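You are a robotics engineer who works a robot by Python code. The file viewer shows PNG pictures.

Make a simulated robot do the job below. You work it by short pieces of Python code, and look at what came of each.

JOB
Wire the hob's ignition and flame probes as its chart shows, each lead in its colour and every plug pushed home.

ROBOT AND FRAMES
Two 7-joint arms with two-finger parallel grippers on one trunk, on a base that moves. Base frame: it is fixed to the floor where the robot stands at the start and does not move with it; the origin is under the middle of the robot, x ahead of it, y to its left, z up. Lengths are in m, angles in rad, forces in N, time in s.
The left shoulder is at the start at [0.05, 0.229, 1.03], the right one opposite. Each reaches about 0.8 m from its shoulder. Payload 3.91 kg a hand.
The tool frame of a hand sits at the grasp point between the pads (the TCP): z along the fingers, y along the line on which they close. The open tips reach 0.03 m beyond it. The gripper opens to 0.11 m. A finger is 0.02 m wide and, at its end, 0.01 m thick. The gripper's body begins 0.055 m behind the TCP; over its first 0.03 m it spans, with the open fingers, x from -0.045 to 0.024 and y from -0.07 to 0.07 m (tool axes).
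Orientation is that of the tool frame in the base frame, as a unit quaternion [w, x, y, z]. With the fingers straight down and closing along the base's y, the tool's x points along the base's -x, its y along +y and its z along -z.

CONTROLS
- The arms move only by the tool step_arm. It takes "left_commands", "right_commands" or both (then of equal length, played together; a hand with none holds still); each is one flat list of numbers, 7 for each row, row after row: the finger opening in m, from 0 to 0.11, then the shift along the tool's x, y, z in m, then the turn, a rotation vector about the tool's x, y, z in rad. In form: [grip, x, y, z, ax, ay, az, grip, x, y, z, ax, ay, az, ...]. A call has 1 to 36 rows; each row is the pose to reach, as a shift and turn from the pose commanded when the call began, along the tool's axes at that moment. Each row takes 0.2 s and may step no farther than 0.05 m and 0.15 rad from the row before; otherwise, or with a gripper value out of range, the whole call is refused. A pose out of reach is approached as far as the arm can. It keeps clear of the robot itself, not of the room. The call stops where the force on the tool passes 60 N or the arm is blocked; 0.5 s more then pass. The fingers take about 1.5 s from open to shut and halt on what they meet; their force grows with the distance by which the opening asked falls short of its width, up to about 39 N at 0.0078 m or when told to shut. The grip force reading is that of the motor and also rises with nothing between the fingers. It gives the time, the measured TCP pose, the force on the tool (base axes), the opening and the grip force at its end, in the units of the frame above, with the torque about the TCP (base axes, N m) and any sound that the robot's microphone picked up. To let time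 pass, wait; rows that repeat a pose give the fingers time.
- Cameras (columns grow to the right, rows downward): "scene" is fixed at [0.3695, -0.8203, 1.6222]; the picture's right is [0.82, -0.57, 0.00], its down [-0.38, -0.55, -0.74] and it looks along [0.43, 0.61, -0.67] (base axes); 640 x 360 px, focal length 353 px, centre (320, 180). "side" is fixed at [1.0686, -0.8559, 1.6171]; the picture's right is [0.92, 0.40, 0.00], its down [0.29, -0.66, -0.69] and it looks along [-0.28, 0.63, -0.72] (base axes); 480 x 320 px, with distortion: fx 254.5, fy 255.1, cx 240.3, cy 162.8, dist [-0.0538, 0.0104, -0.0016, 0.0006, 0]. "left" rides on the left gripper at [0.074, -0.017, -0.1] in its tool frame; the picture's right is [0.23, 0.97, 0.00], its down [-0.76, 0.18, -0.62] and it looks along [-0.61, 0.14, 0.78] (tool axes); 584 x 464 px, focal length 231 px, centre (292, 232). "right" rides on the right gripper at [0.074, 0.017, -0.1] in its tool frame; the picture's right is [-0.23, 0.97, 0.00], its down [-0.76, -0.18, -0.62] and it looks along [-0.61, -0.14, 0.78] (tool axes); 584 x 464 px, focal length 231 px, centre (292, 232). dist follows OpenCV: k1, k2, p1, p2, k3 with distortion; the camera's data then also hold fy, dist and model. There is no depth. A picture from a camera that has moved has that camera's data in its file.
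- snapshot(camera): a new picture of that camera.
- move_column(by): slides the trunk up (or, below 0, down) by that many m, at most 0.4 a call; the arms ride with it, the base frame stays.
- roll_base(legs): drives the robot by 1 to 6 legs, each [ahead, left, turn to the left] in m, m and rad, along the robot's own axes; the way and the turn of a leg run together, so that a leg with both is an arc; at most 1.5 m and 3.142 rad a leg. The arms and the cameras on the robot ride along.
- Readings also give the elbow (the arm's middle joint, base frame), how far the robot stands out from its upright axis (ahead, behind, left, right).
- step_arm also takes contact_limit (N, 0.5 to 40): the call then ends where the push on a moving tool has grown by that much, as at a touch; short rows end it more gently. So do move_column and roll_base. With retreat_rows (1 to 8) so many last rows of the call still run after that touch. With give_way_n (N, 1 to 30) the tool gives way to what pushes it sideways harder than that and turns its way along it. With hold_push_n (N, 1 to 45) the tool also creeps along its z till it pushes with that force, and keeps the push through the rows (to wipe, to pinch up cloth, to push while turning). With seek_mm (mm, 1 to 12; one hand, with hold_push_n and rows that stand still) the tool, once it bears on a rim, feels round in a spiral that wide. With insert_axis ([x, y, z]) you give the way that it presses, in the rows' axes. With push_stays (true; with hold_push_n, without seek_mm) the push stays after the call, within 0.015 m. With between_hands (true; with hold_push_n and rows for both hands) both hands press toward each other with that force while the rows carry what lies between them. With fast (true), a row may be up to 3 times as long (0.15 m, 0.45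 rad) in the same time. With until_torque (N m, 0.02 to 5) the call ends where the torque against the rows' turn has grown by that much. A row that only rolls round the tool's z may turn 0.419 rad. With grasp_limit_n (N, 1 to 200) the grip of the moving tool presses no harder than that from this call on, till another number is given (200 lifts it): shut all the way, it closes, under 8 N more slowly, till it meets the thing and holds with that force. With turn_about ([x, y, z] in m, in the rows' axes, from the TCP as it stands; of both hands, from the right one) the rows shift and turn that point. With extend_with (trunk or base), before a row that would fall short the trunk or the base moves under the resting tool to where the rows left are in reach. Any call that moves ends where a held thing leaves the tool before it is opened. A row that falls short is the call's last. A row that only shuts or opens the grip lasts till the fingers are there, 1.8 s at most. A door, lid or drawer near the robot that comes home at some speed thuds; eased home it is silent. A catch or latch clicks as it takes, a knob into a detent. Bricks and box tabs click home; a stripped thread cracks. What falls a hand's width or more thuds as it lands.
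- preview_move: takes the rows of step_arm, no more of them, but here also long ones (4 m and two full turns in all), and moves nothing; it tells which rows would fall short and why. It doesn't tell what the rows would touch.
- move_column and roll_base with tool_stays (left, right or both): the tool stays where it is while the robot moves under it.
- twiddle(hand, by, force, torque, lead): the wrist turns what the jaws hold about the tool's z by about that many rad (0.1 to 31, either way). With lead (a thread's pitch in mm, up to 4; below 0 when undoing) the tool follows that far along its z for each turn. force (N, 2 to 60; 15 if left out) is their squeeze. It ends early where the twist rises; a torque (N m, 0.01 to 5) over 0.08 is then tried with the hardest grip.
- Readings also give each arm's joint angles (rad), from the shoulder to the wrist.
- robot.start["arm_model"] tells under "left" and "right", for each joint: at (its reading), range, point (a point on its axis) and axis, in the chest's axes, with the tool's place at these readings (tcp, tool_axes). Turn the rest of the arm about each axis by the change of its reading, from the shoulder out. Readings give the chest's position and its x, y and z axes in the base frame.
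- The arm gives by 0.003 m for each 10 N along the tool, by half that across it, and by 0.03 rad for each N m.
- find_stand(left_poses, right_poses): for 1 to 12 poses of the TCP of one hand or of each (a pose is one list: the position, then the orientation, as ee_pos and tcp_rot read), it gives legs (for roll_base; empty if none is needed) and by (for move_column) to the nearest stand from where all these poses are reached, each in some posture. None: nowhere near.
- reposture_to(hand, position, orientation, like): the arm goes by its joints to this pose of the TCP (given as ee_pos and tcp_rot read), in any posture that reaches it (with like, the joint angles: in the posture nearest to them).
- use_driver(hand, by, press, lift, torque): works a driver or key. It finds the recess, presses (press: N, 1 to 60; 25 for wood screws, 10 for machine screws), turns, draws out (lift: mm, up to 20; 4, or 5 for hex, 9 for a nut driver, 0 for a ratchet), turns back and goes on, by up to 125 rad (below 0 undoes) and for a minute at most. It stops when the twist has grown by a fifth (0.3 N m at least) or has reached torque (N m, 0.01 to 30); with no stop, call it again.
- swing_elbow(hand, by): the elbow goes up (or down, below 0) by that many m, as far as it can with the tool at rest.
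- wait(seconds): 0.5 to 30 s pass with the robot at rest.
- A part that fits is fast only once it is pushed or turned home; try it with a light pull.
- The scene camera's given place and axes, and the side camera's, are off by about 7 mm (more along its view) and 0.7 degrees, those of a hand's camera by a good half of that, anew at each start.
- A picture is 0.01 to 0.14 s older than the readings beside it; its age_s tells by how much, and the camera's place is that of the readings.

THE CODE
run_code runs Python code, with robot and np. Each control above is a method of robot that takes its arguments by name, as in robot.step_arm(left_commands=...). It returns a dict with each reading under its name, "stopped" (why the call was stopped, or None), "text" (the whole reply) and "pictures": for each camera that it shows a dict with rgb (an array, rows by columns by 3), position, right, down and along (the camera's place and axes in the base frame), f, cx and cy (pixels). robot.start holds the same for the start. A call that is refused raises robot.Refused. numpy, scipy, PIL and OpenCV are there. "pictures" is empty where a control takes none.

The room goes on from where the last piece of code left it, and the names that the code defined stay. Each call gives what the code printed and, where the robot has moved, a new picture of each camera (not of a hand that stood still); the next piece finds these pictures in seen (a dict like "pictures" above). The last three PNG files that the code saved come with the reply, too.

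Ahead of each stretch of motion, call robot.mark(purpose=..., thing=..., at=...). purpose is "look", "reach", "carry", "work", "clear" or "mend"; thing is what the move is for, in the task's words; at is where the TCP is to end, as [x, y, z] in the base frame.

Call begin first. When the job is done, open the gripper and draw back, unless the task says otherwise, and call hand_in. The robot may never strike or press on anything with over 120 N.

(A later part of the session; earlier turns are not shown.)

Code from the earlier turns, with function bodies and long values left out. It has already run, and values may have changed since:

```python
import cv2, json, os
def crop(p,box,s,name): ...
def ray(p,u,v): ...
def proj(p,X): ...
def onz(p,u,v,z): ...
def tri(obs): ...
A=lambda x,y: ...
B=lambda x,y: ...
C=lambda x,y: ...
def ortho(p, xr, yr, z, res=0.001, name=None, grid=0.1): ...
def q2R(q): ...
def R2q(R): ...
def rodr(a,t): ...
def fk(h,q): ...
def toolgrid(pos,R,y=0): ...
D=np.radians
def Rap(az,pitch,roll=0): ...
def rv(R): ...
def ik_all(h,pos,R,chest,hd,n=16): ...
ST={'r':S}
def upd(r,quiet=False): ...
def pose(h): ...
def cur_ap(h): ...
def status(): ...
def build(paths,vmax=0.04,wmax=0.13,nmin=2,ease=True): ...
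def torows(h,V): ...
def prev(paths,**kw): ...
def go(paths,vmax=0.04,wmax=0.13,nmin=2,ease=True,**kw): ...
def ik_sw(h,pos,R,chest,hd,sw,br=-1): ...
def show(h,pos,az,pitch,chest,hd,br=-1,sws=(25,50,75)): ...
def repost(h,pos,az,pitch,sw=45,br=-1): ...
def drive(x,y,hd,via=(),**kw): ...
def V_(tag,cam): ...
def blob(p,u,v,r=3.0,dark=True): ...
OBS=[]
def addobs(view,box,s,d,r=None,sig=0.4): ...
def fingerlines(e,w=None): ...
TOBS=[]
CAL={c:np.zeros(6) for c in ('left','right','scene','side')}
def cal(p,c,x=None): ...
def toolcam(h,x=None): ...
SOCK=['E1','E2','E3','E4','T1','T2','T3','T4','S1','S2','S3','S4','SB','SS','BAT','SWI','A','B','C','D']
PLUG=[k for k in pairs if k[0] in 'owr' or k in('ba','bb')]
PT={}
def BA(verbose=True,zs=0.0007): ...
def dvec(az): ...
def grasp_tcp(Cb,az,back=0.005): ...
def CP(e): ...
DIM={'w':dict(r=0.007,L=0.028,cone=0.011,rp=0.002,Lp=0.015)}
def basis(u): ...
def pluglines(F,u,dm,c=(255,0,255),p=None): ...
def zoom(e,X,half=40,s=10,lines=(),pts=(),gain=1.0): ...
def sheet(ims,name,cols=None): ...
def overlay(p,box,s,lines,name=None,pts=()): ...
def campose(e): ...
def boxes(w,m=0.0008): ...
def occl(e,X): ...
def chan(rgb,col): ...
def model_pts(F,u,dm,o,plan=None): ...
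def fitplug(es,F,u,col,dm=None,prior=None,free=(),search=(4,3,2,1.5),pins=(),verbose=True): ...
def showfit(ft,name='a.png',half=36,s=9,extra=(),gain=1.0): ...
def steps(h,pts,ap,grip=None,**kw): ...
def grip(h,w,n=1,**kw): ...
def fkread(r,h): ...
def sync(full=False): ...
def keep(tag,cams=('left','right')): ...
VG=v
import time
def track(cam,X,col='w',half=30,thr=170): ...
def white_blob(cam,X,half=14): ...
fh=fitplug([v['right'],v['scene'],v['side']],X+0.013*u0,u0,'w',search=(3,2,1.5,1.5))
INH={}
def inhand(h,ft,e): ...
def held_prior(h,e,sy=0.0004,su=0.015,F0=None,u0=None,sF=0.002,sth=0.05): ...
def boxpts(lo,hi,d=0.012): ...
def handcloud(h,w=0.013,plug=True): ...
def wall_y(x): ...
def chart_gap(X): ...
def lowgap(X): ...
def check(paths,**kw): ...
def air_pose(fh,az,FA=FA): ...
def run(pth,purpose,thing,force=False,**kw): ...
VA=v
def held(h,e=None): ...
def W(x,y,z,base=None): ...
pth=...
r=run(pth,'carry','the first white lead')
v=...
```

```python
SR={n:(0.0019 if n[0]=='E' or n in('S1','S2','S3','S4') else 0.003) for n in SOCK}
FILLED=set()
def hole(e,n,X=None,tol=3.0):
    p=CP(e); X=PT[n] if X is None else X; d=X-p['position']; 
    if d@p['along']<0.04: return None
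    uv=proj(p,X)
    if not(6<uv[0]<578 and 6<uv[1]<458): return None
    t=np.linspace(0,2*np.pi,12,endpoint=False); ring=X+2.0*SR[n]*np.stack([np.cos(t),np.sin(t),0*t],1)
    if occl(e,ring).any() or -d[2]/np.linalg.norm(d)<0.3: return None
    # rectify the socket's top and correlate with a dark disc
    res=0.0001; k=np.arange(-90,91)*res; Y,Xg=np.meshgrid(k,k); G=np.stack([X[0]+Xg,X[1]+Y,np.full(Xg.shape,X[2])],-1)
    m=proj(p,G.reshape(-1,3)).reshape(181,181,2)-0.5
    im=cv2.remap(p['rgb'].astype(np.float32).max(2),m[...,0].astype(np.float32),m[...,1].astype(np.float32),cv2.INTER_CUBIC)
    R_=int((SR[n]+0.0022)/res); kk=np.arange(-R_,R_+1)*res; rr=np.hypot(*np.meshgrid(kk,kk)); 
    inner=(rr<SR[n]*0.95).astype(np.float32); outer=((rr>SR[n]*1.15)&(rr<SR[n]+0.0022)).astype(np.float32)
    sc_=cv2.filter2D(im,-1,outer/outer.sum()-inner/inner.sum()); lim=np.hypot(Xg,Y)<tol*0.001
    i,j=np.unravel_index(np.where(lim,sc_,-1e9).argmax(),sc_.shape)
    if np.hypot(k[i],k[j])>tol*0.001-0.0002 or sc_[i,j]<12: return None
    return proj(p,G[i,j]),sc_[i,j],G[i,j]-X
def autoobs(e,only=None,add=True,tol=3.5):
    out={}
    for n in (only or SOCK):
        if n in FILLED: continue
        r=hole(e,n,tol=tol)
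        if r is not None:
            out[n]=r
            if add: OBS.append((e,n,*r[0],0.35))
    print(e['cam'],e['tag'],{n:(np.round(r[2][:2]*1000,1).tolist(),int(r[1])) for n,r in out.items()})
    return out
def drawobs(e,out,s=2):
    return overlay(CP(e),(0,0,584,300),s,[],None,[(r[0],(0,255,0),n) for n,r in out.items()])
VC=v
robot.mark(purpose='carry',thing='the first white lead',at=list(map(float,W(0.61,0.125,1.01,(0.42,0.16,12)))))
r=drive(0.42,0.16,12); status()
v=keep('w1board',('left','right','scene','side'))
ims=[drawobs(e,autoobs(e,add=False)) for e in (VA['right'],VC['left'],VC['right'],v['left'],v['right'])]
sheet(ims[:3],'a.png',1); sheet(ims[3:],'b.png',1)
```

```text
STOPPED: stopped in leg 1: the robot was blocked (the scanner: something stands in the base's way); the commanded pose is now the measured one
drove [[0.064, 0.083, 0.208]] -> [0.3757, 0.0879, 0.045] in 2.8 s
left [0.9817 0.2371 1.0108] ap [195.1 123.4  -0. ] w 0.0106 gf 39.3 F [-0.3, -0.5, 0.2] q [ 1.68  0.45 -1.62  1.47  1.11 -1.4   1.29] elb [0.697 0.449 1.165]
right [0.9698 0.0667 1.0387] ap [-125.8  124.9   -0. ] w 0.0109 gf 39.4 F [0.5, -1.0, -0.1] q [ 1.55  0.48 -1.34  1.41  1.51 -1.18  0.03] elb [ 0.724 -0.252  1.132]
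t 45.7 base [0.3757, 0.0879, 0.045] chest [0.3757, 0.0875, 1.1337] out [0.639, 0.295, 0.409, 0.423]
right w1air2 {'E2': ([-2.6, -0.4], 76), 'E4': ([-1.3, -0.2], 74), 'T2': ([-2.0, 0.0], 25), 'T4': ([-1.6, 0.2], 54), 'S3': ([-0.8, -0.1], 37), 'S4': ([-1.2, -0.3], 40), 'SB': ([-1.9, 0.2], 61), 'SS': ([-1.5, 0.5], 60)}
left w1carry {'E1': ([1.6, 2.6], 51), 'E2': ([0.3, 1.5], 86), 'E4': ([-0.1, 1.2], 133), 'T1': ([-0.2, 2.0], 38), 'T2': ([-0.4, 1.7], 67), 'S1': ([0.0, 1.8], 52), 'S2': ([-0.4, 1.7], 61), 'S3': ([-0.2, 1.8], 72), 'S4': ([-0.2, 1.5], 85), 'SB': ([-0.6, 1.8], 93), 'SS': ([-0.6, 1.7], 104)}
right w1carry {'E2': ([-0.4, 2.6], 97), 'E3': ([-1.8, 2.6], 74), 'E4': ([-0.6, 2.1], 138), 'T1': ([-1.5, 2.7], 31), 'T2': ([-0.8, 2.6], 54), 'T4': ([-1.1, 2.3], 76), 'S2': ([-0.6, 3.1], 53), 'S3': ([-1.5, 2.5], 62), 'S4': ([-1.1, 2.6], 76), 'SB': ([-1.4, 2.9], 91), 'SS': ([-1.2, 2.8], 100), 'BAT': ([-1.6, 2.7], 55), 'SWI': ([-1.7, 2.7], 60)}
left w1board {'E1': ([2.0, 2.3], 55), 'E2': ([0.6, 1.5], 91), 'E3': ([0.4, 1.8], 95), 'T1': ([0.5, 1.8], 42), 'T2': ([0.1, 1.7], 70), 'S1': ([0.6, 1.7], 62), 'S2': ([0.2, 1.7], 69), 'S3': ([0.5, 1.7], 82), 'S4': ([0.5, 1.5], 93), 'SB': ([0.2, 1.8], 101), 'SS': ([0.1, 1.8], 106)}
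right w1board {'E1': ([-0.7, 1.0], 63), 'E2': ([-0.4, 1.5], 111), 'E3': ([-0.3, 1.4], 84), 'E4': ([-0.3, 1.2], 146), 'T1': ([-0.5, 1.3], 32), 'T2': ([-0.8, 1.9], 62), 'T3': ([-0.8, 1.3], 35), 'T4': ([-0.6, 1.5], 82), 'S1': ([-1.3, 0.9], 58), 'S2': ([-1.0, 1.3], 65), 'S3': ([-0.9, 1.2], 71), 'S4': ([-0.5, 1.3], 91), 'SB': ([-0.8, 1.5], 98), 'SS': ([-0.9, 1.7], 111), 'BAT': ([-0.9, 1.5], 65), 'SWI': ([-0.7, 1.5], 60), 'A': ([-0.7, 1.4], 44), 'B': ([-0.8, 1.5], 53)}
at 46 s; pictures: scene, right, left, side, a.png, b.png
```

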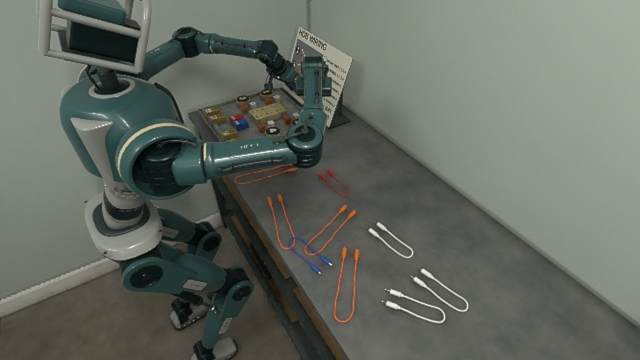

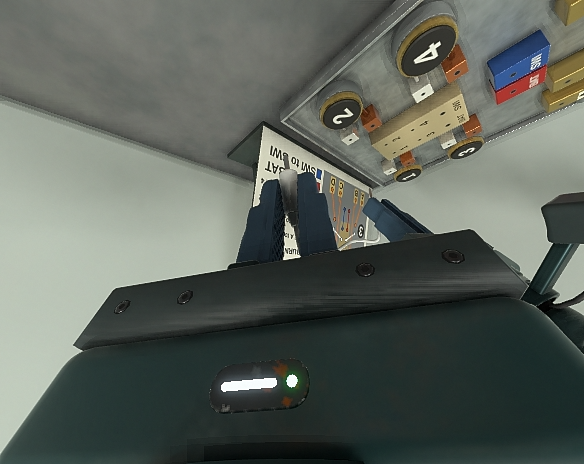

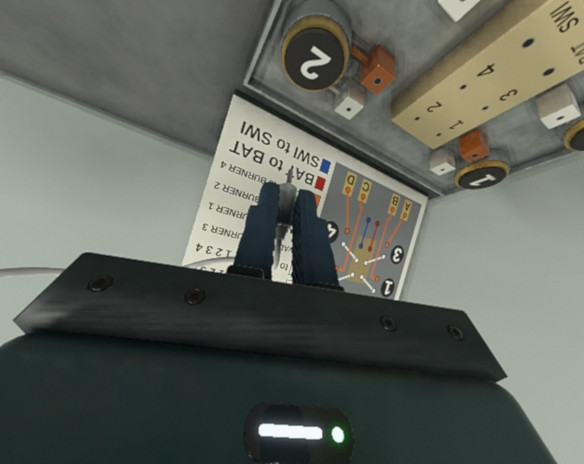

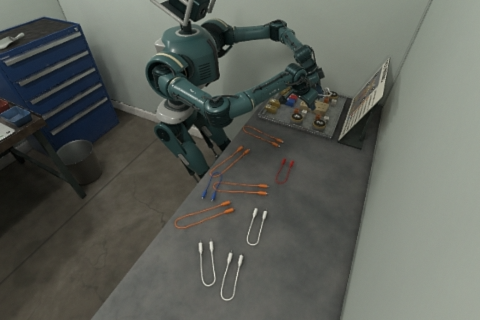

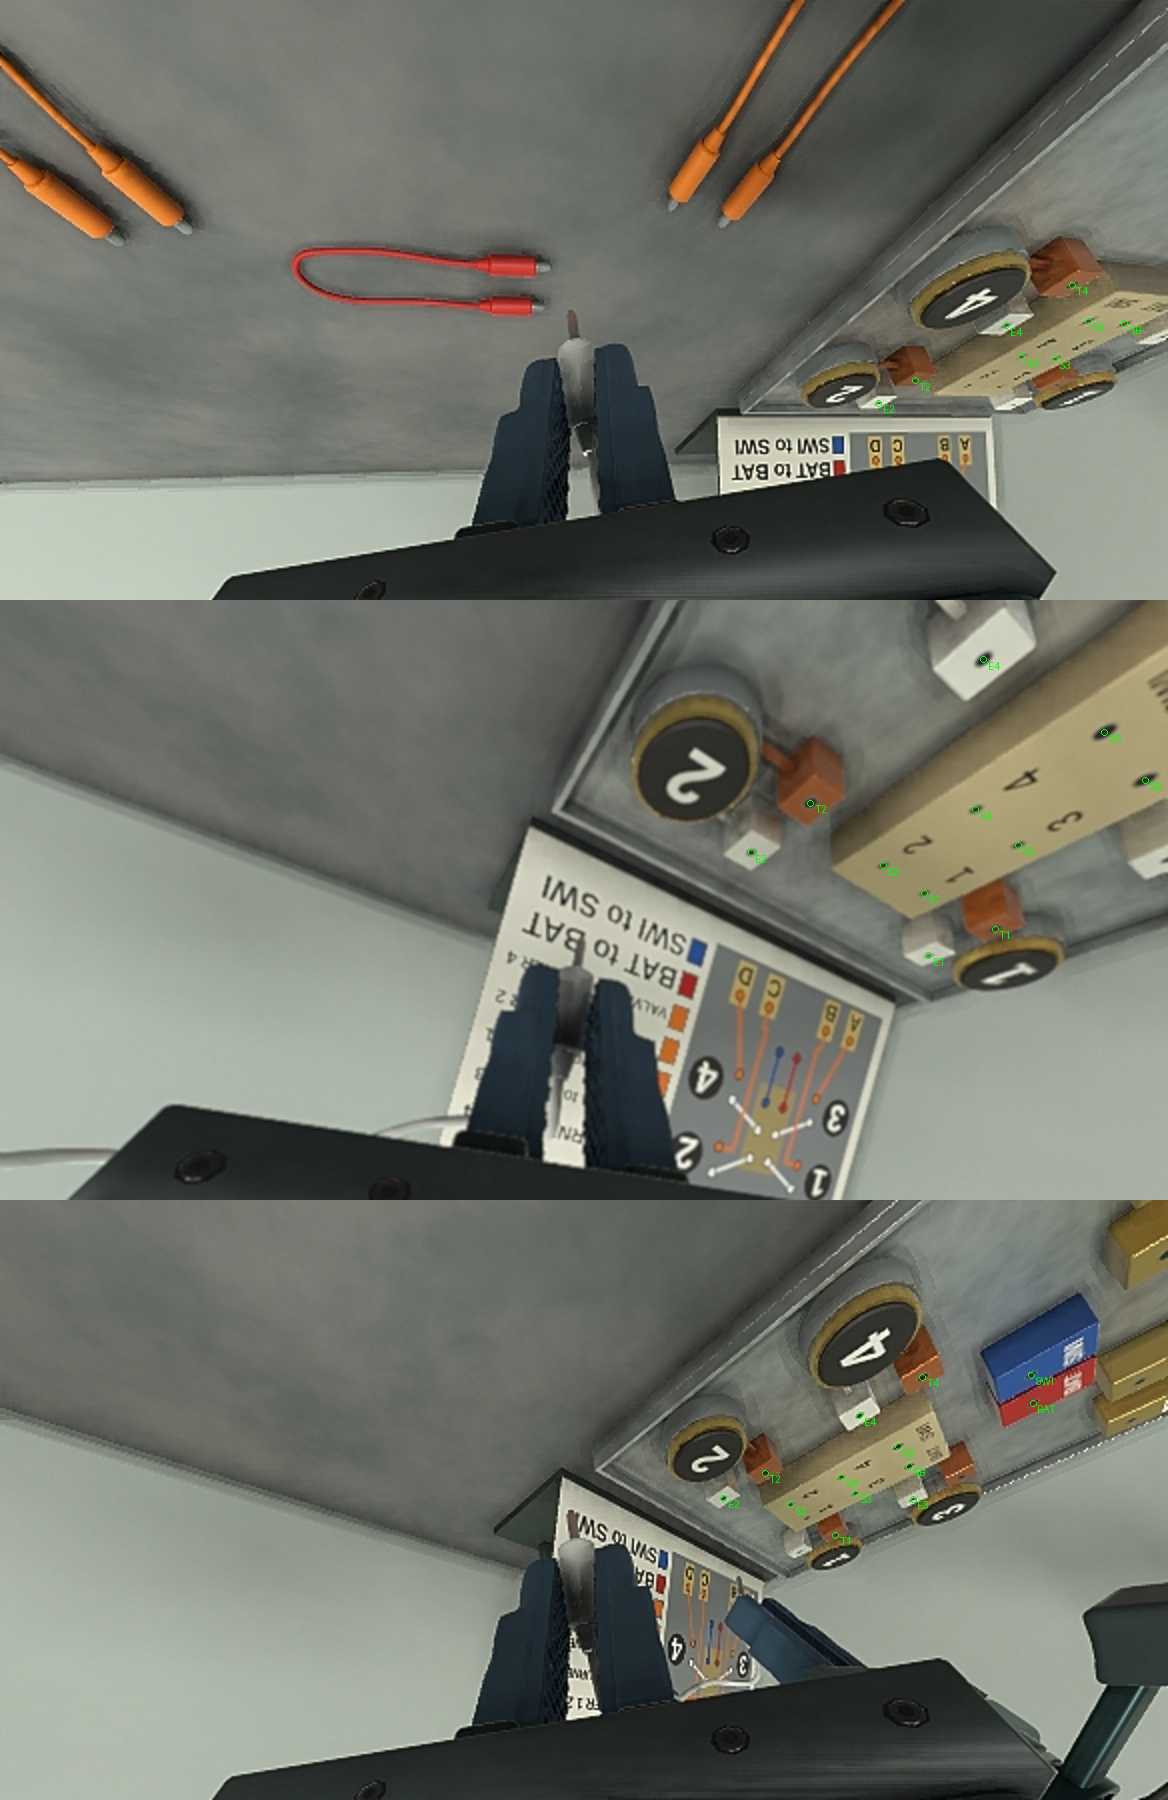

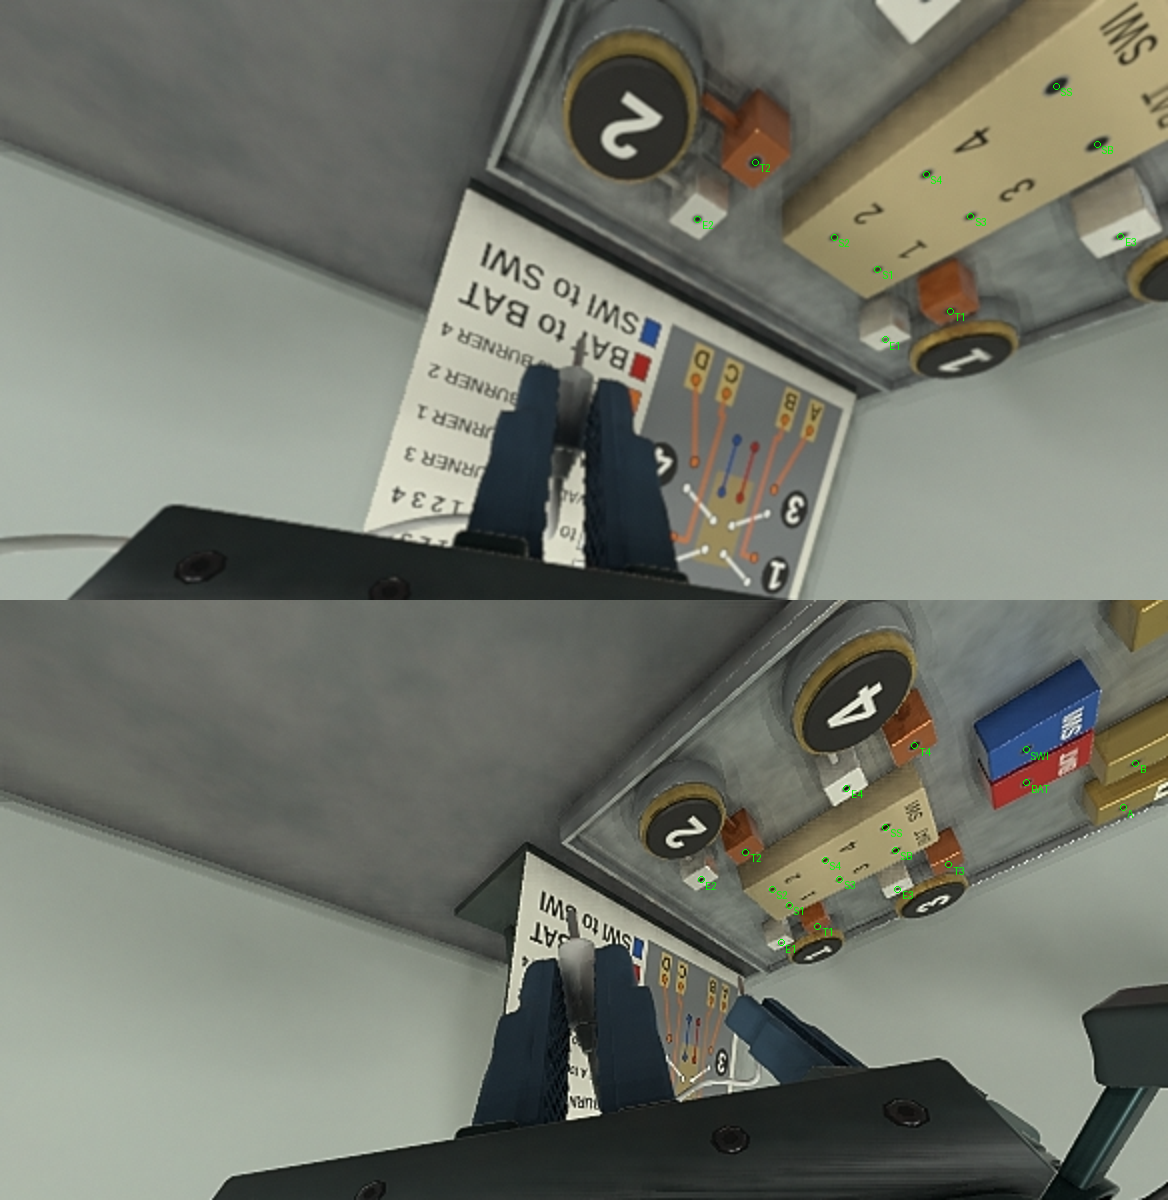

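```python
for e in (VA['right'],VC['left'],VC['right'],v['left'],v['right']): autoobs(e,tol=4.5)
OBS[:]=[o for o in OBS if not(o[1]=='E1' and o[0]['tag'] in('far',))]
import inspect
robot.mark(purpose='carry',thing='the first white lead',at=list(map(float,W(0.61,0.125,1.01,(0.37,0.17,15)))))
r=drive(0.370,0.17,15); status()
v=keep('w1board2',('left','right','scene','side'))
for e in (v['left'],v['right']): autoobs(e,tol=4.5)
```

```text
right w1air2 {'E2': ([-2.6, -0.4], 76), 'E4': ([-1.3, -0.2], 74), 'T2': ([-2.0, 0.0], 25), 'T4': ([-1.6, 0.2], 54), 'S2': ([-3.4, 0.0], 42), 'S3': ([-0.8, -0.1], 37), 'S4': ([-1.2, -0.3], 40), 'SB': ([-1.9, 0.2], 61), 'SS': ([-1.5, 0.5], 60)}
left w1carry {'E1': ([1.6, 2.6], 51), 'E2': ([0.3, 1.5], 86), 'E4': ([-0.1, 1.2], 133), 'T1': ([-0.2, 2.0], 38), 'T2': ([-0.4, 1.7], 67), 'S1': ([0.0, 1.8], 52), 'S2': ([-0.4, 1.7], 61), 'S3': ([-0.2, 1.8], 72), 'S4': ([-0.2, 1.5], 85), 'SB': ([-0.6, 1.8], 93), 'SS': ([-0.6, 1.7], 104)}
right w1carry {'E2': ([-0.4, 2.6], 97), 'E3': ([-1.8, 2.6], 74), 'E4': ([-0.6, 2.1], 138), 'T1': ([-1.5, 2.7], 31), 'T2': ([-0.8, 2.6], 54), 'T3': ([-1.4, 3.2], 34), 'T4': ([-1.1, 2.3], 76), 'S1': ([0.2, 3.6], 41), 'S2': ([-0.6, 3.1], 53), 'S3': ([-1.5, 2.5], 62), 'S4': ([-1.1, 2.6], 76), 'SB': ([-1.4, 2.9], 91), 'SS': ([-1.2, 2.8], 100), 'BAT': ([-1.6, 2.7], 55), 'SWI': ([-1.7, 2.7], 60), 'A': ([-1.6, 3.2], 39), 'B': ([-2.0, 3.2], 51)}
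left w1board {'E1': ([2.0, 2.3], 55), 'E2': ([0.6, 1.5], 91), 'E3': ([0.4, 1.8], 95), 'T1': ([0.5, 1.8], 42), 'T2': ([0.1, 1.7], 70), 'S1': ([0.6, 1.7], 62), 'S2': ([0.2, 1.7], 69), 'S3': ([0.5, 1.7], 82), 'S4': ([0.5, 1.5], 93), 'SB': ([0.2, 1.8], 101), 'SS': ([0.1, 1.8], 106)}
right w1board {'E1': ([-0.7, 1.0], 63), 'E2': ([-0.4, 1.5], 111), 'E3': ([-0.3, 1.4], 84), 'E4': ([-0.3, 1.2], 146), 'T1': ([-0.5, 1.3], 32), 'T2': ([-0.8, 1.9], 62), 'T3': ([-0.8, 1.3], 35), 'T4': ([-0.6, 1.5], 82), 'S1': ([-1.3, 0.9], 58), 'S2': ([-1.0, 1.3], 65), 'S3': ([-0.9, 1.2], 71), 'S4': ([-0.5, 1.3], 91), 'SB': ([-0.8, 1.5], 98), 'SS': ([-0.9, 1.7], 111), 'BAT': ([-0.9, 1.5], 65), 'SWI': ([-0.7, 1.5], 60), 'A': ([-0.7, 1.4], 44), 'B': ([-0.8, 1.5], 53)}
drove [[0.007, 0.082, 0.217]] -> [0.3694, 0.1683, 0.26] in 1.7 s
left [0.9296 0.4465 1.0104] ap [207.6 123.5  -0.1] w 0.0106 gf 39.0 F [0.3, -0.2, 0.1] q [ 1.68  0.45 -1.62  1.47  1.11 -1.4   1.29] elb [0.607 0.59  1.162]
right [0.9551 0.2759 1.0393] ap [-113.5  125.    -0. ] w 0.0109 gf 39.1 F [0.4, 0.0, -0.1] q [ 1.55  0.48 -1.34  1.41  1.51 -1.18  0.03] elb [ 0.781 -0.089  1.133]
t 47.4 base [0.3694, 0.1683, 0.26] chest [0.3702, 0.1691, 1.1327] out [0.639, 0.295, 0.409, 0.423]
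left w1board2 {'E1': ([1.6, 2.5], 72), 'E3': ([0.0, 2.6], 127), 'T1': ([0.0, 2.5], 56), 'T3': ([-0.2, 2.5], 79), 'S1': ([0.1, 2.5], 80), 'S2': ([-0.4, 2.2], 89), 'S3': ([-0.1, 2.4], 78)}
right w1board2 {'E1': ([0.2, 1.8], 101), 'E2': ([-0.5, 1.5], 156), 'E3': ([-0.9, 1.4], 130), 'T1': ([-0.8, 1.4], 52), 'T2': ([-1.0, 1.6], 89), 'T3': ([-0.7, 1.4], 73), 'S1': ([-0.6, 1.6], 98), 'S2': ([-1.0, 1.5], 106), 'S3': ([-0.7, 1.5], 86), 'S4': ([-0.7, 1.4], 85), 'SB': ([-0.9, 1.6], 112), 'SS': ([-1.0, 1.6], 111), 'BAT': ([-0.9, 1.5], 97), 'A': ([-0.7, 1.4], 65), 'B': ([-1.0, 1.5], 74)}
at 47 s; pictures: scene, right, left, side
```

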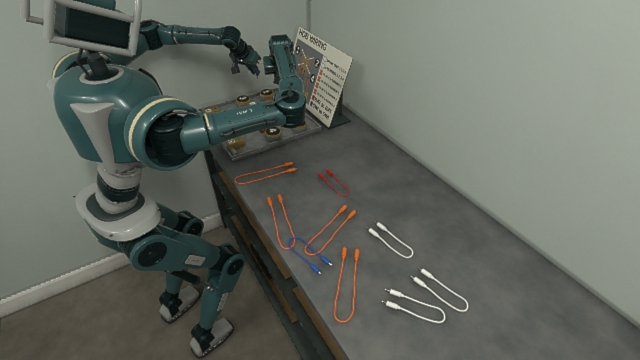

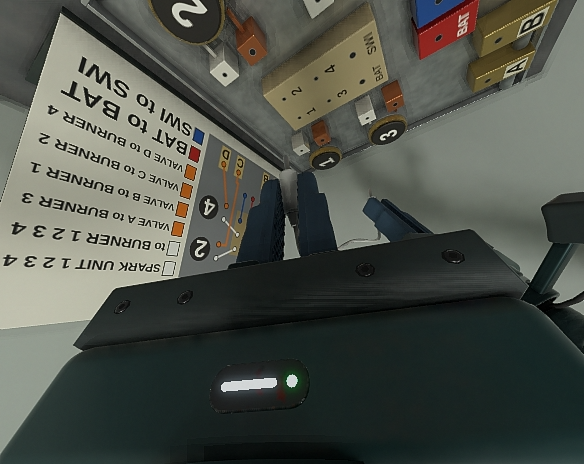

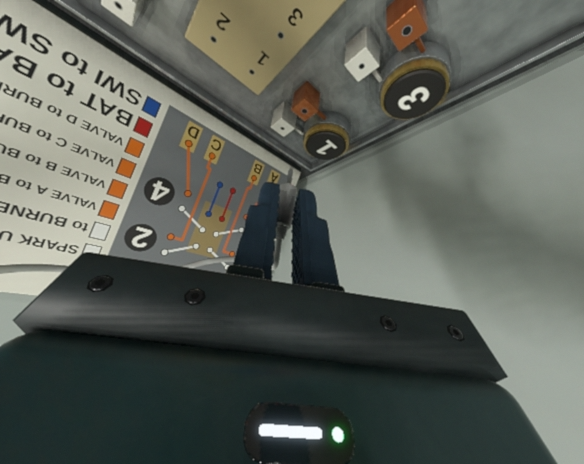

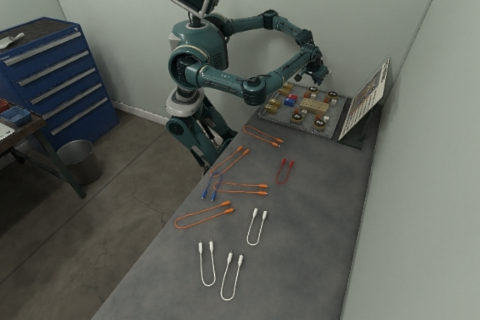

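```python
from scipy.sparse import lil_matrix
def BA(verbose=True,zs=0.0002):
    cams=['left','right','scene','side']; cnt={}
    for o in OBS: cnt[o[1]]=cnt.get(o[1],0)+1
    ns=[n for n in cnt if cnt[n]>1 or n in SOCK]
    for n in ns:
        if n not in PT:
            ob=[(cal(o[0]['p'],o[0]['cam']),o[2],o[3]) for o in OBS if o[1]==n]; PT[n]=tri(ob)[0]
    idx={n:i for i,n in enumerate(ns)}; vs={}
    for o in OBS:
        if o[1] in idx: vs.setdefault(id(o[0]),[o[0],[]])[1].append(o)
    vs=list(vs.values()); nv=len(vs)
    pre=[(np.array([idx[o[1]] for o in os_]),np.array([[o[2],o[3]] for o in os_]),np.array([o[4] for o in os_])[:,None]) for v,os_ in vs]
    sdv=np.array([[1e-5]*6 if v['cam'] in('scene','side') else ([4.5e-4]*3+[9e-4]*3 if 'hands' in v else [7e-4]*3+[1.4e-3]*3) for v,_ in vs])
    x=np.r_[np.concatenate([CAL[c] for c in cams]),EX,np.zeros(6*nv),np.concatenate([PT[n] for n in ns])]; o0=33+6*nv
    si=[idx[n] for n in SOCK if n in idx]; pi=[idx[n] for n in PLUG if n in idx]
    def fview(j,c,X): 
        v=vs[j][0]; return ((np.atleast_2d(proj(cal(v['p'],v['cam'],c),X))-pre[j][1])/pre[j][2])
    def frest(x):
        C={c:x[6*i:6*i+6] for i,c in enumerate(cams)}; ex=x[24:33]; r=[]; tc={h:toolcam(h,C[h]) for h in ('left','right')}
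        for cam,k,sy,u,v,sg,w in TOBS:
            P={'up':(ex[6],sy*(w/2+ex[8]),ex[7]),'lo':(-ex[6],sy*(w/2+ex[8]),ex[7]),'so':(ex[0],sy*ex[2],ex[1]),'si':(ex[0],sy*ex[3],ex[1])}[k]
            r.append((proj(tc[cam],np.array(P))-(u,v))/sg)
        for c in cams:
            s=(0.003,D(0.35)) if c in('left','right') else (0.007,D(0.7)); r.append(C[c][:3]/s[0]); r.append(C[c][3:]/s[1])
        r.append([(ex[0]-0.024)/0.003,(ex[6]-0.01)/0.0005,(ex[7]-0.03)/0.001,ex[8]/0.0005,(ex[5]-0.7868)/0.0007]+[(ex[4]-z)/s for z,s in ZTOUCH])
        return np.concatenate([np.ravel(a) for a in r])
    N=len(x)
    for it in range(5):
        H=np.zeros((N,N)); g=np.zeros(N); X=x[o0:].reshape(-1,3); E=[]
        def acc(cols,J,r,w=1.0): H[np.ix_(cols,cols)]+=J.T@(J*np.reshape(w,(-1,1))); g[cols]+=J.T@(r*w)
        for j,(v,os_) in enumerate(vs):
            ci=6*cams.index(v['cam']); c=x[ci:ci+6]+x[33+6*j:39+6*j]; ii=pre[j][0]; r=fview(j,c,X[ii]); E.append(r*pre[j][2]); m=len(ii)
            Jc=np.stack([(fview(j,c+1e-6*np.eye(6)[k],X[ii])-r).ravel()/1e-6 for k in range(6)],1)
            Jp=np.zeros((2*m,3*m))
            for k in range(3):
                d=(fview(j,c,X[ii]+1e-6*np.eye(3)[k])-r)/1e-6
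                for a in range(m): Jp[2*a:2*a+2,3*a+k]=d[a]
            cols=np.r_[ci:ci+6,33+6*j:39+6*j,(o0+3*ii[:,None]+np.arange(3)).ravel()]
            acc(cols,np.hstack([Jc,Jc,Jp]),r.ravel(),np.repeat(1/(1+(r**2).sum(1)/9),2))
            acc(np.arange(33+6*j,39+6*j),np.diag(1/sdv[j]),x[33+6*j:39+6*j]/sdv[j])
        r=frest(x); J=np.stack([(frest(x+1e-6*np.eye(N)[k])-r)/1e-6 for k in range(33)],1); acc(np.arange(33),J,r)
        for L_,k,s in ((si,28,zs),(pi,29,0.0007)):
            for i in L_: acc(np.array([o0+3*i+2,k]),np.array([[1,-1.]])/s,np.array([(X[i,2]-x[k])/s]))
        x=x-np.linalg.solve(H,g)
    sd_=np.sqrt(np.diag(np.linalg.inv(H)))
    for i,c in enumerate(cams): CAL[c]=x[6*i:6*i+6].copy()
    EX[:]=x[24:33]
    for n in ns: PT[n]=x[o0+3*idx[n]:o0+3*idx[n]+3].copy()
    for j,(v,_) in enumerate(vs): v['dv']=x[33+6*j:39+6*j].copy()
    if verbose:
        for j,(v,os_) in enumerate(vs): print(v['tag'],v['cam'],len(os_),'rms %.2f'%np.sqrt((E[j]**2).mean()),'dv',np.round(v['dv']*1000,1),[(o[1],np.round(k,1).tolist()) for o,k in zip(os_,E[j]) if np.abs(k).max()>3*o[4]])
        for i,c in enumerate(cams): print(c,np.round(CAL[c]*1000,2),'+-',np.round(sd_[6*i:6*i+6]*1000,2))
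        print('extra',EX,sd_[24:33])
        for n in SOCK: print(n,cnt[n],PT[n],np.round(sd_[o0+3*idx[n]:o0+3*idx[n]+3]*1000,1))
EX=np.array([0.024,-0.06,0.045,0.025,0.824,0.787,0.01,0.03,0.0]); ZTOUCH=[]
t0=time.time(); BA(); print(time.time()-t0)
```

```text
far right 44 rms 0.28 dv [-0.4  0.1 -0.  -0.6 -1.2  0.6] []
stand0 right 23 rms 0.19 dv [ 0.1 -0.1  0.1  0.   0.4 -0.2] []
stand0 left 33 rms 0.25 dv [ 0.8  0.2 -0.4 -0.3  1.5  0.5] []
far left 8 rms 0.14 dv [-0.1  0.1  0.1  0.  -0.4 -0. ] []
start scene 26 rms 0.19 dv [ 0.  0. -0.  0.  0. -0.] []
start side 26 rms 0.26 dv [-0.  0.  0.  0. -0. -0.] []
w1air2 right 9 rms 0.25 dv [ 0.   0.2 -0.  -0.3  0.2  0.2] []
w1carry left 11 rms 0.08 dv [-0.  -0.   0.4 -0.  -0.4  0. ] []
w1carry right 17 rms 0.14 dv [-0.1 -0.3  0.1  0.4 -0.6 -0.2] []
w1board left 11 rms 0.04 dv [ 0.1 -0.1 -0.1  0.1  0.2 -0. ] []
w1board right 18 rms 0.12 dv [-0.   0.  -0.3  0.1  0.3  0. ] []
w1board2 left 7 rms 0.05 dv [-0.2 -0.2 -0.1  0.2 -0.1 -0.2] []
w1board2 right 15 rms 0.05 dv [ 0.1  0.1 -0.  -0.1  0.3 -0.1] []
left [ 3.86 -0.73  3.17  5.42 -1.47 -3.8 ] +- [0.19 0.43 0.7  1.26 1.14 0.81]
right [ 1.06  4.51 -0.25 -5.55 -3.81  3.5 ] +- [0.24 0.44 0.72 0.94 0.85 0.75]
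scene [ 2.11  1.01 -4.44  2.5   2.28 -3.07] +- [5.24 4.38 4.32 3.36 4.04 3.64]
side [-2.47  0.96  1.41  0.53 -1.81 -6.96] +- [4.75 5.07 4.44 4.45 4.14 3.73]
extra [ 0.023  -0.0633  0.0461  0.0253  0.8246  0.7871  0.0099  0.03    0.0006] [0.0006 0.0007 0.0006 0.0003 0.0006 0.0006 0.0002 0.0007 0.0003]
E1 6 [1.0523 0.5018 0.8246] [0.7 0.8 0.6]
E2 8 [1.0429 0.3184 0.8246] [0.6 0.5 0.6]
E3 8 [0.9327 0.508  0.8246] [0.6 0.7 0.6]
E4 6 [0.9232 0.3245 0.8245] [0.6 0.5 0.6]
T1 8 [1.0105 0.504  0.8246] [0.6 0.7 0.6]
T2 8 [1.001  0.3204 0.8246] [0.6 0.5 0.6]
T3 6 [0.8909 0.5102 0.8245] [0.6 0.7 0.6]
T4 5 [0.8813 0.3268 0.8245] [0.6 0.5 0.6]
S1 9 [1.0129 0.4329 0.8246] [0.6 0.6 0.6]
S2 9 [1.0106 0.3911 0.8246] [0.6 0.5 0.6]
S3 10 [0.9649 0.4353 0.8246] [0.6 0.6 0.6]
S4 8 [0.9628 0.3934 0.8246] [0.6 0.6 0.6]
SB 8 [0.9181 0.4378 0.8246] [0.6 0.6 0.6]
SS 8 [0.9159 0.3959 0.8246] [0.6 0.5 0.6]
BAT 5 [0.8313 0.4422 0.8246] [0.6 0.6 0.6]
SWI 4 [0.8292 0.4004 0.8246] [0.6 0.6 0.6]
A 5 [0.7756 0.5592 0.8245] [0.7 0.8 0.6]
B 5 [0.7721 0.4944 0.8245] [0.6 0.7 0.6]
C 2 [0.7643 0.3546 0.8245] [1.3 1.1 0.6]
D 2 [0.7607 0.2893 0.8246] [1.3 1.  0.6]
0.2970902919769287
at 47 s; pictures: none, as the robot has not moved
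```

```python
COL={'left':'w','right':'w'}
def tipw(h,e=None):
    F,u=held(h,e); return F+DIM[COL[h]]['Lp']*u
def pinview(h,e,half=16,s=16,gain=1.0,lines=True,pts=()):
    F,u=held(h,e); dm=DIM[COL[h]]; p=CP(e); n=np.cross(u,F-p['position']); n/=np.linalg.norm(n); T=F+dm['Lp']*u
    L=[([T+sg*n*0.003,T+sg*n*0.0045],(255,0,255)) for sg in(-1,1)]+[([T+u*0.001,T+u*0.003],(0,255,0))]+[([F+sg*n*dm['r']-0.004*u,F+sg*n*dm['r']],(255,0,255)) for sg in(-1,1)]+[([F+0.005*u+sg*n*dm['rp'],F+0.007*u+sg*n*dm['rp']],(0,255,255)) for sg in(-1,1)]
    return zoom(e,F+0.6*dm['Lp']*u,half,s,L if lines else [],pts,gain)
sheet([pinview('left',v['left'],20,12),pinview('left',v['right'],15,16),pinview('right',v['right'],20,12),
       pinview('left',VG['left'],20,12),pinview('left',VC['right'],15,16),pinview('right',VA['right'],20,12)],'a.png',3)
```

```text
at 47 s; pictures: a.png
```

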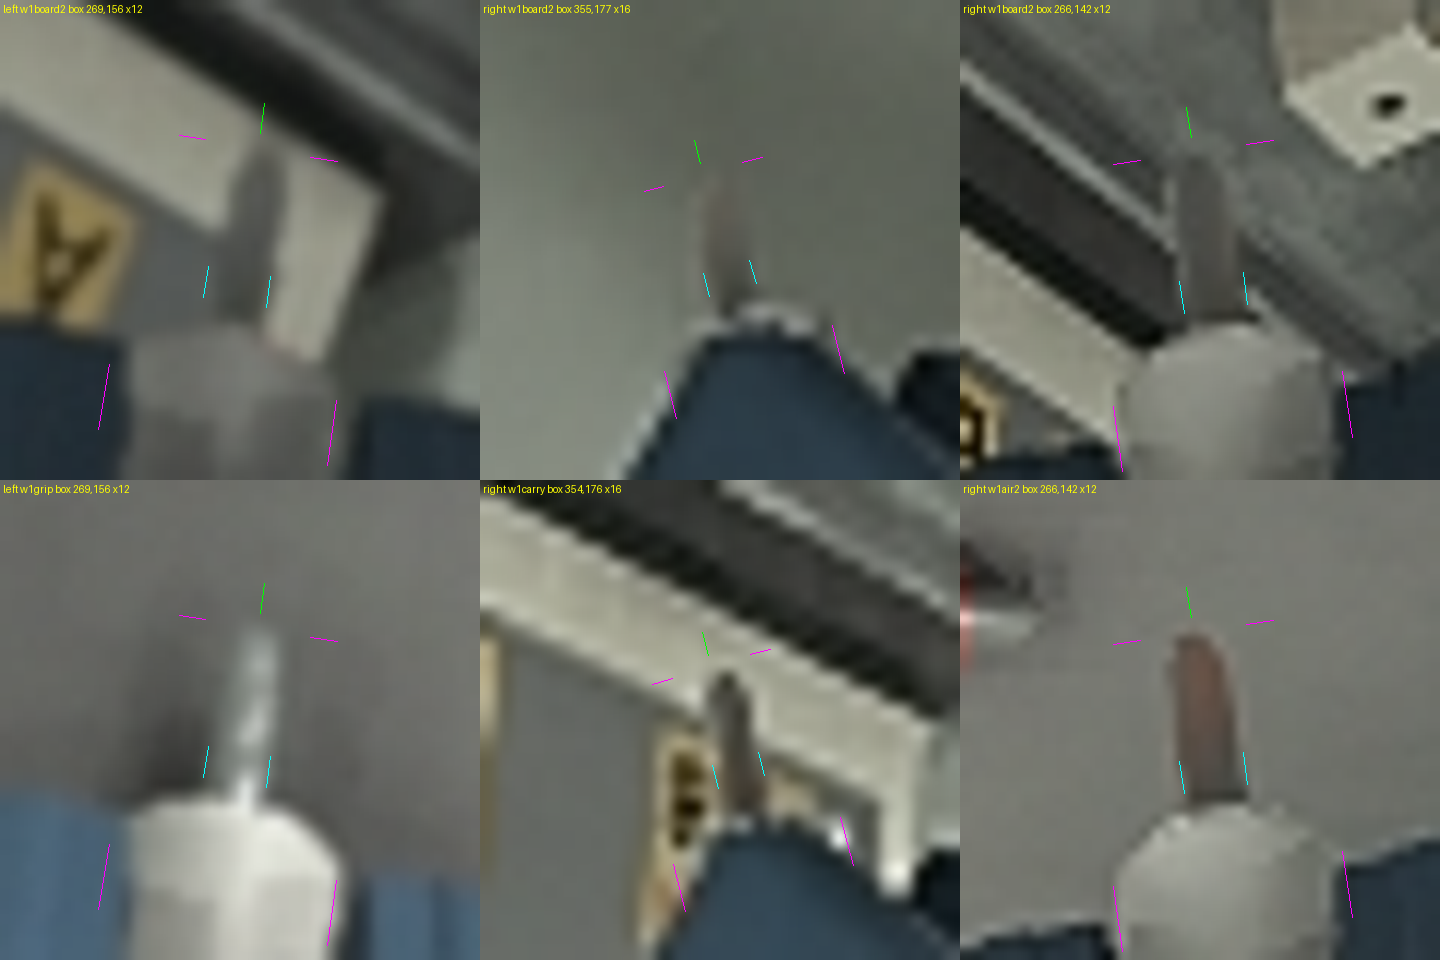

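```python
INH['left']=(np.array([0.0037,0.0001,0.0395]),np.array([np.sin(D(34.3)),0,np.cos(D(34.3))]))
def ins_pose(h,n,az,height):
    F,u=INH[h]; pitch=90+np.degrees(np.arctan2(u[0],u[2])); R=Rap(az,pitch)
    return PT[n]+[0,0,height]-R@(F+DIM[COL[h]]['Lp']*u),(az,pitch)
pL,aL=ins_pose('left','E1',189,0.006); print(pL,aL)
pth={'left':[(pL+[-0.02,-0.008,0.05],(194,aL[1]),0),(pL,aL,0)],'right':[([0.985,0.315,0.975],(-128,125),0),([0.995,0.335,0.93],(-132,125),0)]}
r=run(pth,'carry',"the first white lead to burner 1's electrode",vmax=0.025)
def hoverlook(h,n,tag):
    v=keep(tag); ims=[]
    for c in (h,'left' if h=='right' else 'right'):
        o=autoobs(v[c],add=True)
        pts=[(PT[n],(255,255,0),'')]+([(o[n][0],(255,0,0),'')] if n in o else [])
        e=v[c]; F,u=held(h,e); T=tipw(h,e); p=CP(e); nn=np.cross(u,F-p['position']); nn/=np.linalg.norm(nn); dm=DIM[COL[h]]
        L=[([T+sg*nn*0.0035,T+sg*nn*0.005],(255,0,255)) for sg in(-1,1)]+[([T+u*0.001,T+u*(T[2]-PT[n][2])],(0,255,0))]+[([F+0.004*u+sg*nn*dm['rp'],F+0.006*u+sg*nn*dm['rp']],(0,255,255)) for sg in(-1,1)]
        ims.append(zoom(e,T,30,11,L,pts))
        if n in o: print('  ',c,'tip minus hole (mm)',np.round((T-PT[n]-o[n][2])*1000,2))
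    print('  model: tip minus hole',np.round((tipw(h)-PT[n])*1000,2),'axis',held(h)[1]); sheet(ims,'a.png'); return v
if r: v=hoverlook('left','E1','E1hover')
```

```text
[1.0334 0.4987 0.8803] (189, np.float64(124.3))
min hand-hand 0.064 (row 9) wall 0.112 chart 0.117 low 0.006 | plug span max 0.175 end 0.166
10 rows: every row is in reach
left [1.0343 0.4983 0.8782] ap [189.  124.2   0.1] w 0.0106 gf 38.6 F [0.5, 0.0, 0.5] q [ 1.41  0.25 -1.59  0.75  1.22 -0.88  0.53] elb [0.635 0.535 1.084]
right [0.9953 0.3348 0.9293] ap [-131.8  124.9   -0.2] w 0.0109 gf 38.9 F [-0.5, -0.2, -0.4] q [ 1.41  0.23 -1.46  1.13  1.2  -1.    0.37] elb [ 0.785 -0.013  1.088]
t 49.8 base [0.3693, 0.1686, 0.26] chest [0.3684, 0.1688, 1.1344] out [0.752, 0.295, 0.346, 0.347]
left E1hover {'E1': ([-1.2, -0.3], 80), 'T1': ([-1.0, -0.5], 71), 'S1': ([-0.9, 0.3], 77), 'S2': ([-0.7, 0.7], 92)}
   left tip minus hole (mm) [1.17 0.13 4.41]
right E1hover {'E1': ([-0.2, 0.5], 74), 'E2': ([-0.3, 0.1], 143), 'E3': ([-0.3, 0.4], 129), 'T1': ([-0.3, 0.2], 44), 'T2': ([-0.4, 0.2], 88), 'T3': ([-0.4, 0.4], 73), 'S1': ([-0.3, 0.3], 95), 'S2': ([-0.3, 0.1], 110), 'S3': ([-0.3, 0.4], 75), 'S4': ([-0.4, 0.2], 103), 'SB': ([-0.3, 0.3], 98), 'SS': ([-0.4, 0.3], 87)}
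   right tip minus hole (mm) [ 0.17 -0.67  4.41]
  model: tip minus hole [-0.03 -0.17  4.41] axis [-0.002  -0.0019 -1.    ]
at 50 s; pictures: scene, right, left, side, a.png
```

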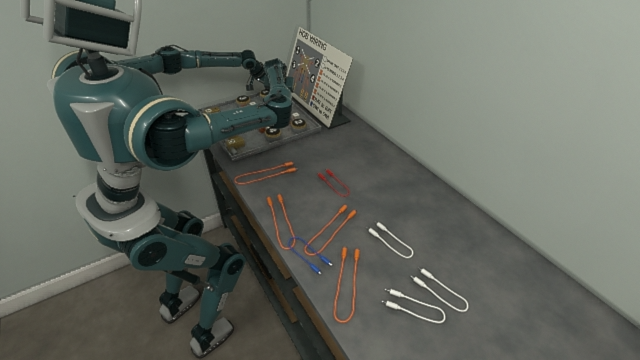

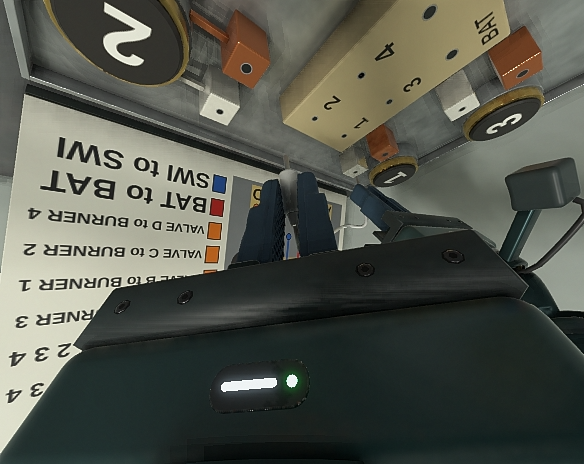

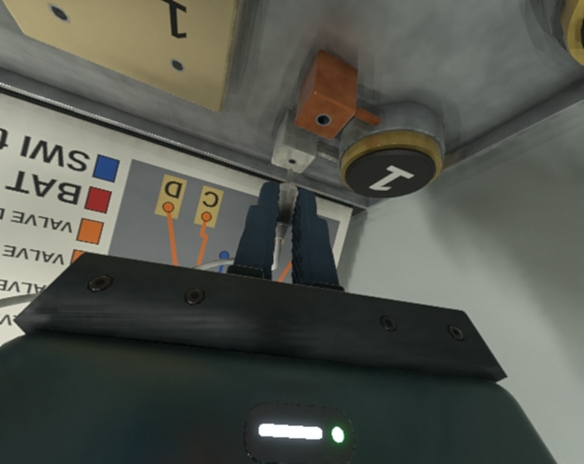

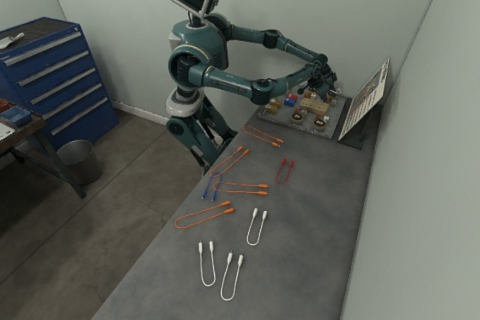

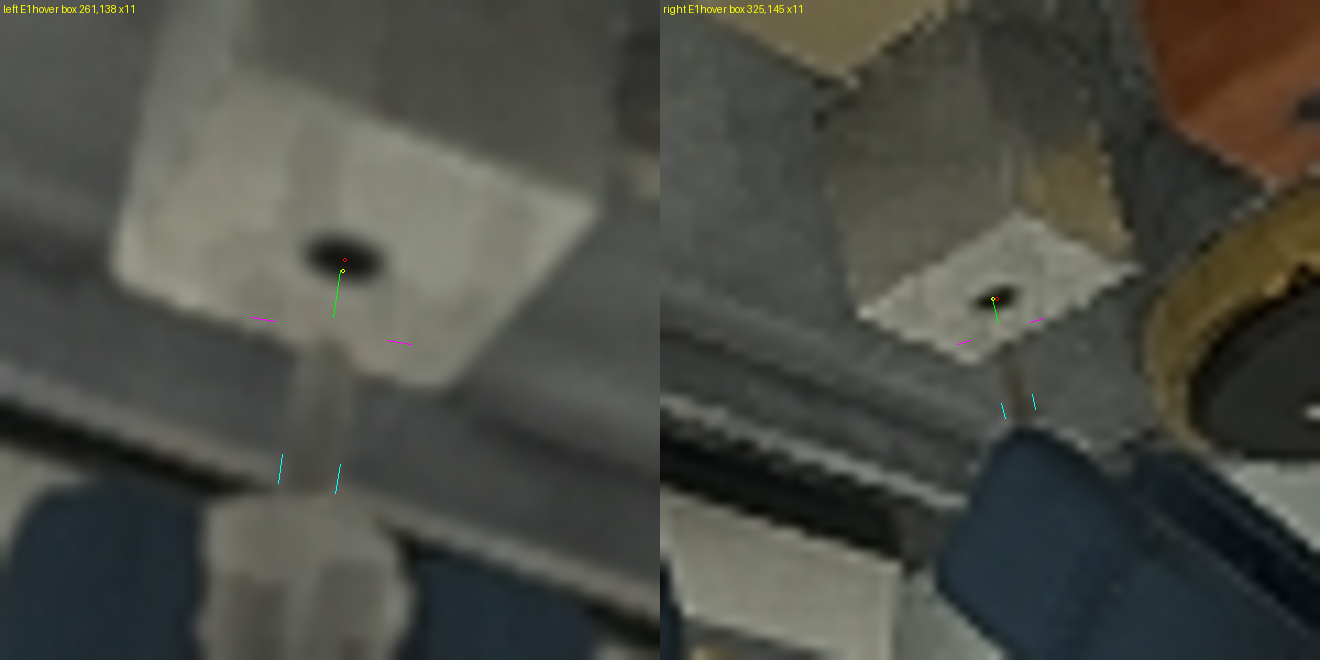

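```python
def push(h,n,force=20,seek=3,rows=3,**kw):
    robot.mark(purpose='work',thing='plug into socket '+NAME[n],at=list(map(float,pose(h)[0]-[0,0,held(h)[0][2]-PT[n][2]])))
    ax=pose(h)[1].T@np.array([0,0,-1.])
    a=dict(hold_push_n=force,insert_axis=list(map(float,ax))); 
    if seek: a['seek_mm']=seek
    t0=ST['r']['time']; r=upd(robot.step_arm(**{h+'_commands':[0,0,0,0,0,0,0]*rows},**a,**kw))
    print('\n'.join(l for l in r['text'].split('\n') if not l.startswith(('left_' if h=='right' else 'right_','chest','trunk','robot x','stands',h+'_elbow',h+'_joint',h+'_tcp'))))
    sync(); print('face minus socket (mm)',np.round((held(h)[0]-PT[n])*1000,2)); return r
NAME={**{'E%d'%i:"of burner %d's electrode"%i for i in range(1,5)},**{'T%d'%i:"of burner %d's flame probe"%i for i in range(1,5)},**{'S%d'%i:'%d of the spark unit'%i for i in range(1,5)},'SB':'BAT of the spark unit','SS':'SWI of the spark unit','BAT':'of the battery (BAT)','SWI':'of the switch (SWI)',**{k:'of valve '+k for k in 'ABCD'}}
def seatlook(h,n,tag,name='a.png'):
    v=keep(tag); ims=[]
    for c in (h,'left' if h=='right' else 'right'):
        ims.append(zoom(v[c],PT[n]+[0,0,0.005],34,10,[],[],gain=1.3))
    sheet(ims,name); return v
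r=push('left','E1'); v=seatlook('left','E1','E1in')
```

```text
STOPPED: stopped in row 3 (left hand): it sank and bears again, or is held from two sides; the commanded pose is now the measured one
time: 54.3
left_ee_pos: [1.0312, 0.4975, 0.859]
left_contact_force: [-5.5, -0.6, 4.1]
left_mean force: [-1.44, -0.06, 6.43]
left_ft_torque: [-0.03, 0.16, -0.05]
left_gripper_width: 0.0106
left_grip_force: 38.7
left joints allow a turn about the tool's z of: [3.491, -2.618]
the left tool went since the first touch: [-0.0013, 0.0, -0.0069]
heard: snap
stops so far: 1
stopped in row 3 (left hand): it sank and bears again, or is held from two sides; the commanded pose is now the measured one
face minus socket (mm) [-0.78 -0.26 -0.52]
at 54 s; pictures: scene, left, side, a.png
```

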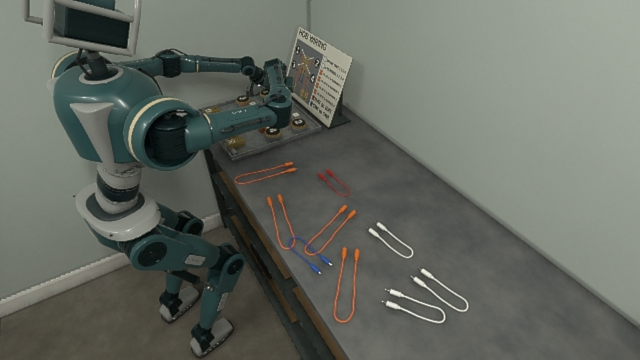

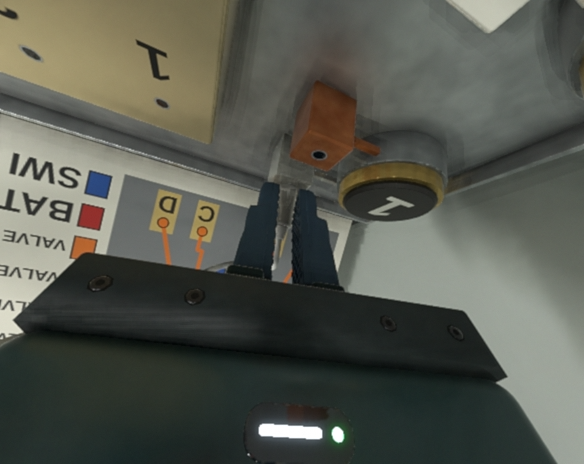

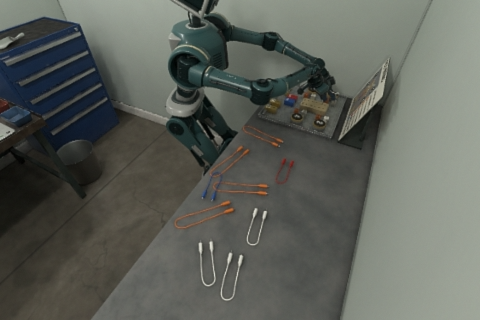

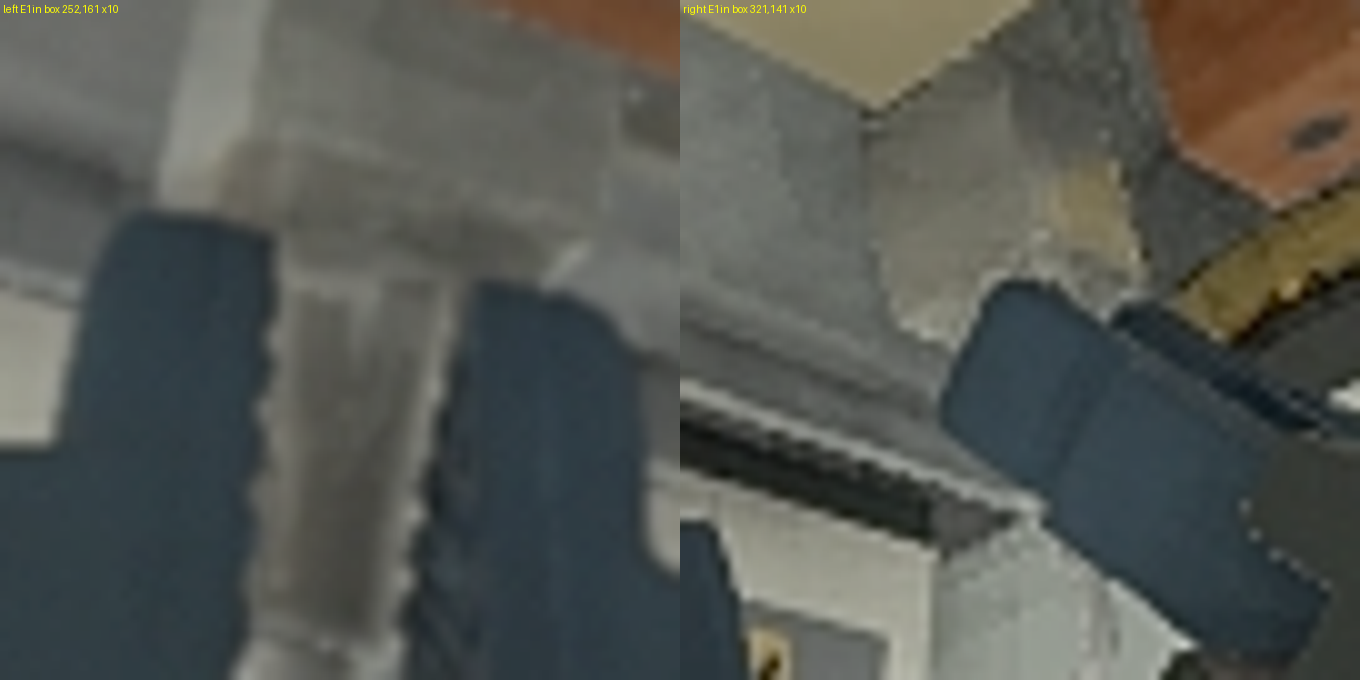

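```python
def nudge(h,d,n=3,g=0.0,**kw):
    l=pose(h)[1].T@np.array(d,float); r=upd(robot.step_arm(**{h+'_commands':[g,*map(float,l),0,0,0]*n},**kw))
    print('nudge',d,'F',r[h+'_contact_force'],'mean',r.get(h+'_mean force'),'pos',r[h+'_ee_pos'],[l for l in r['text'].split('\n') if l.startswith('heard')]); return r
robot.mark(purpose='work',thing='light pull on the plug',at=list(map(float,pose('left')[0])))
r=nudge('left',[-0.0005,0,0.0018],4)
```

```text
nudge [-0.0005, 0, 0.0018] F [-1.4, -0.9, -0.4] mean [-1.54, -1.11, 0.49] pos [1.0312, 0.4976, 0.8591] []
at 55 s; pictures: scene, side
```

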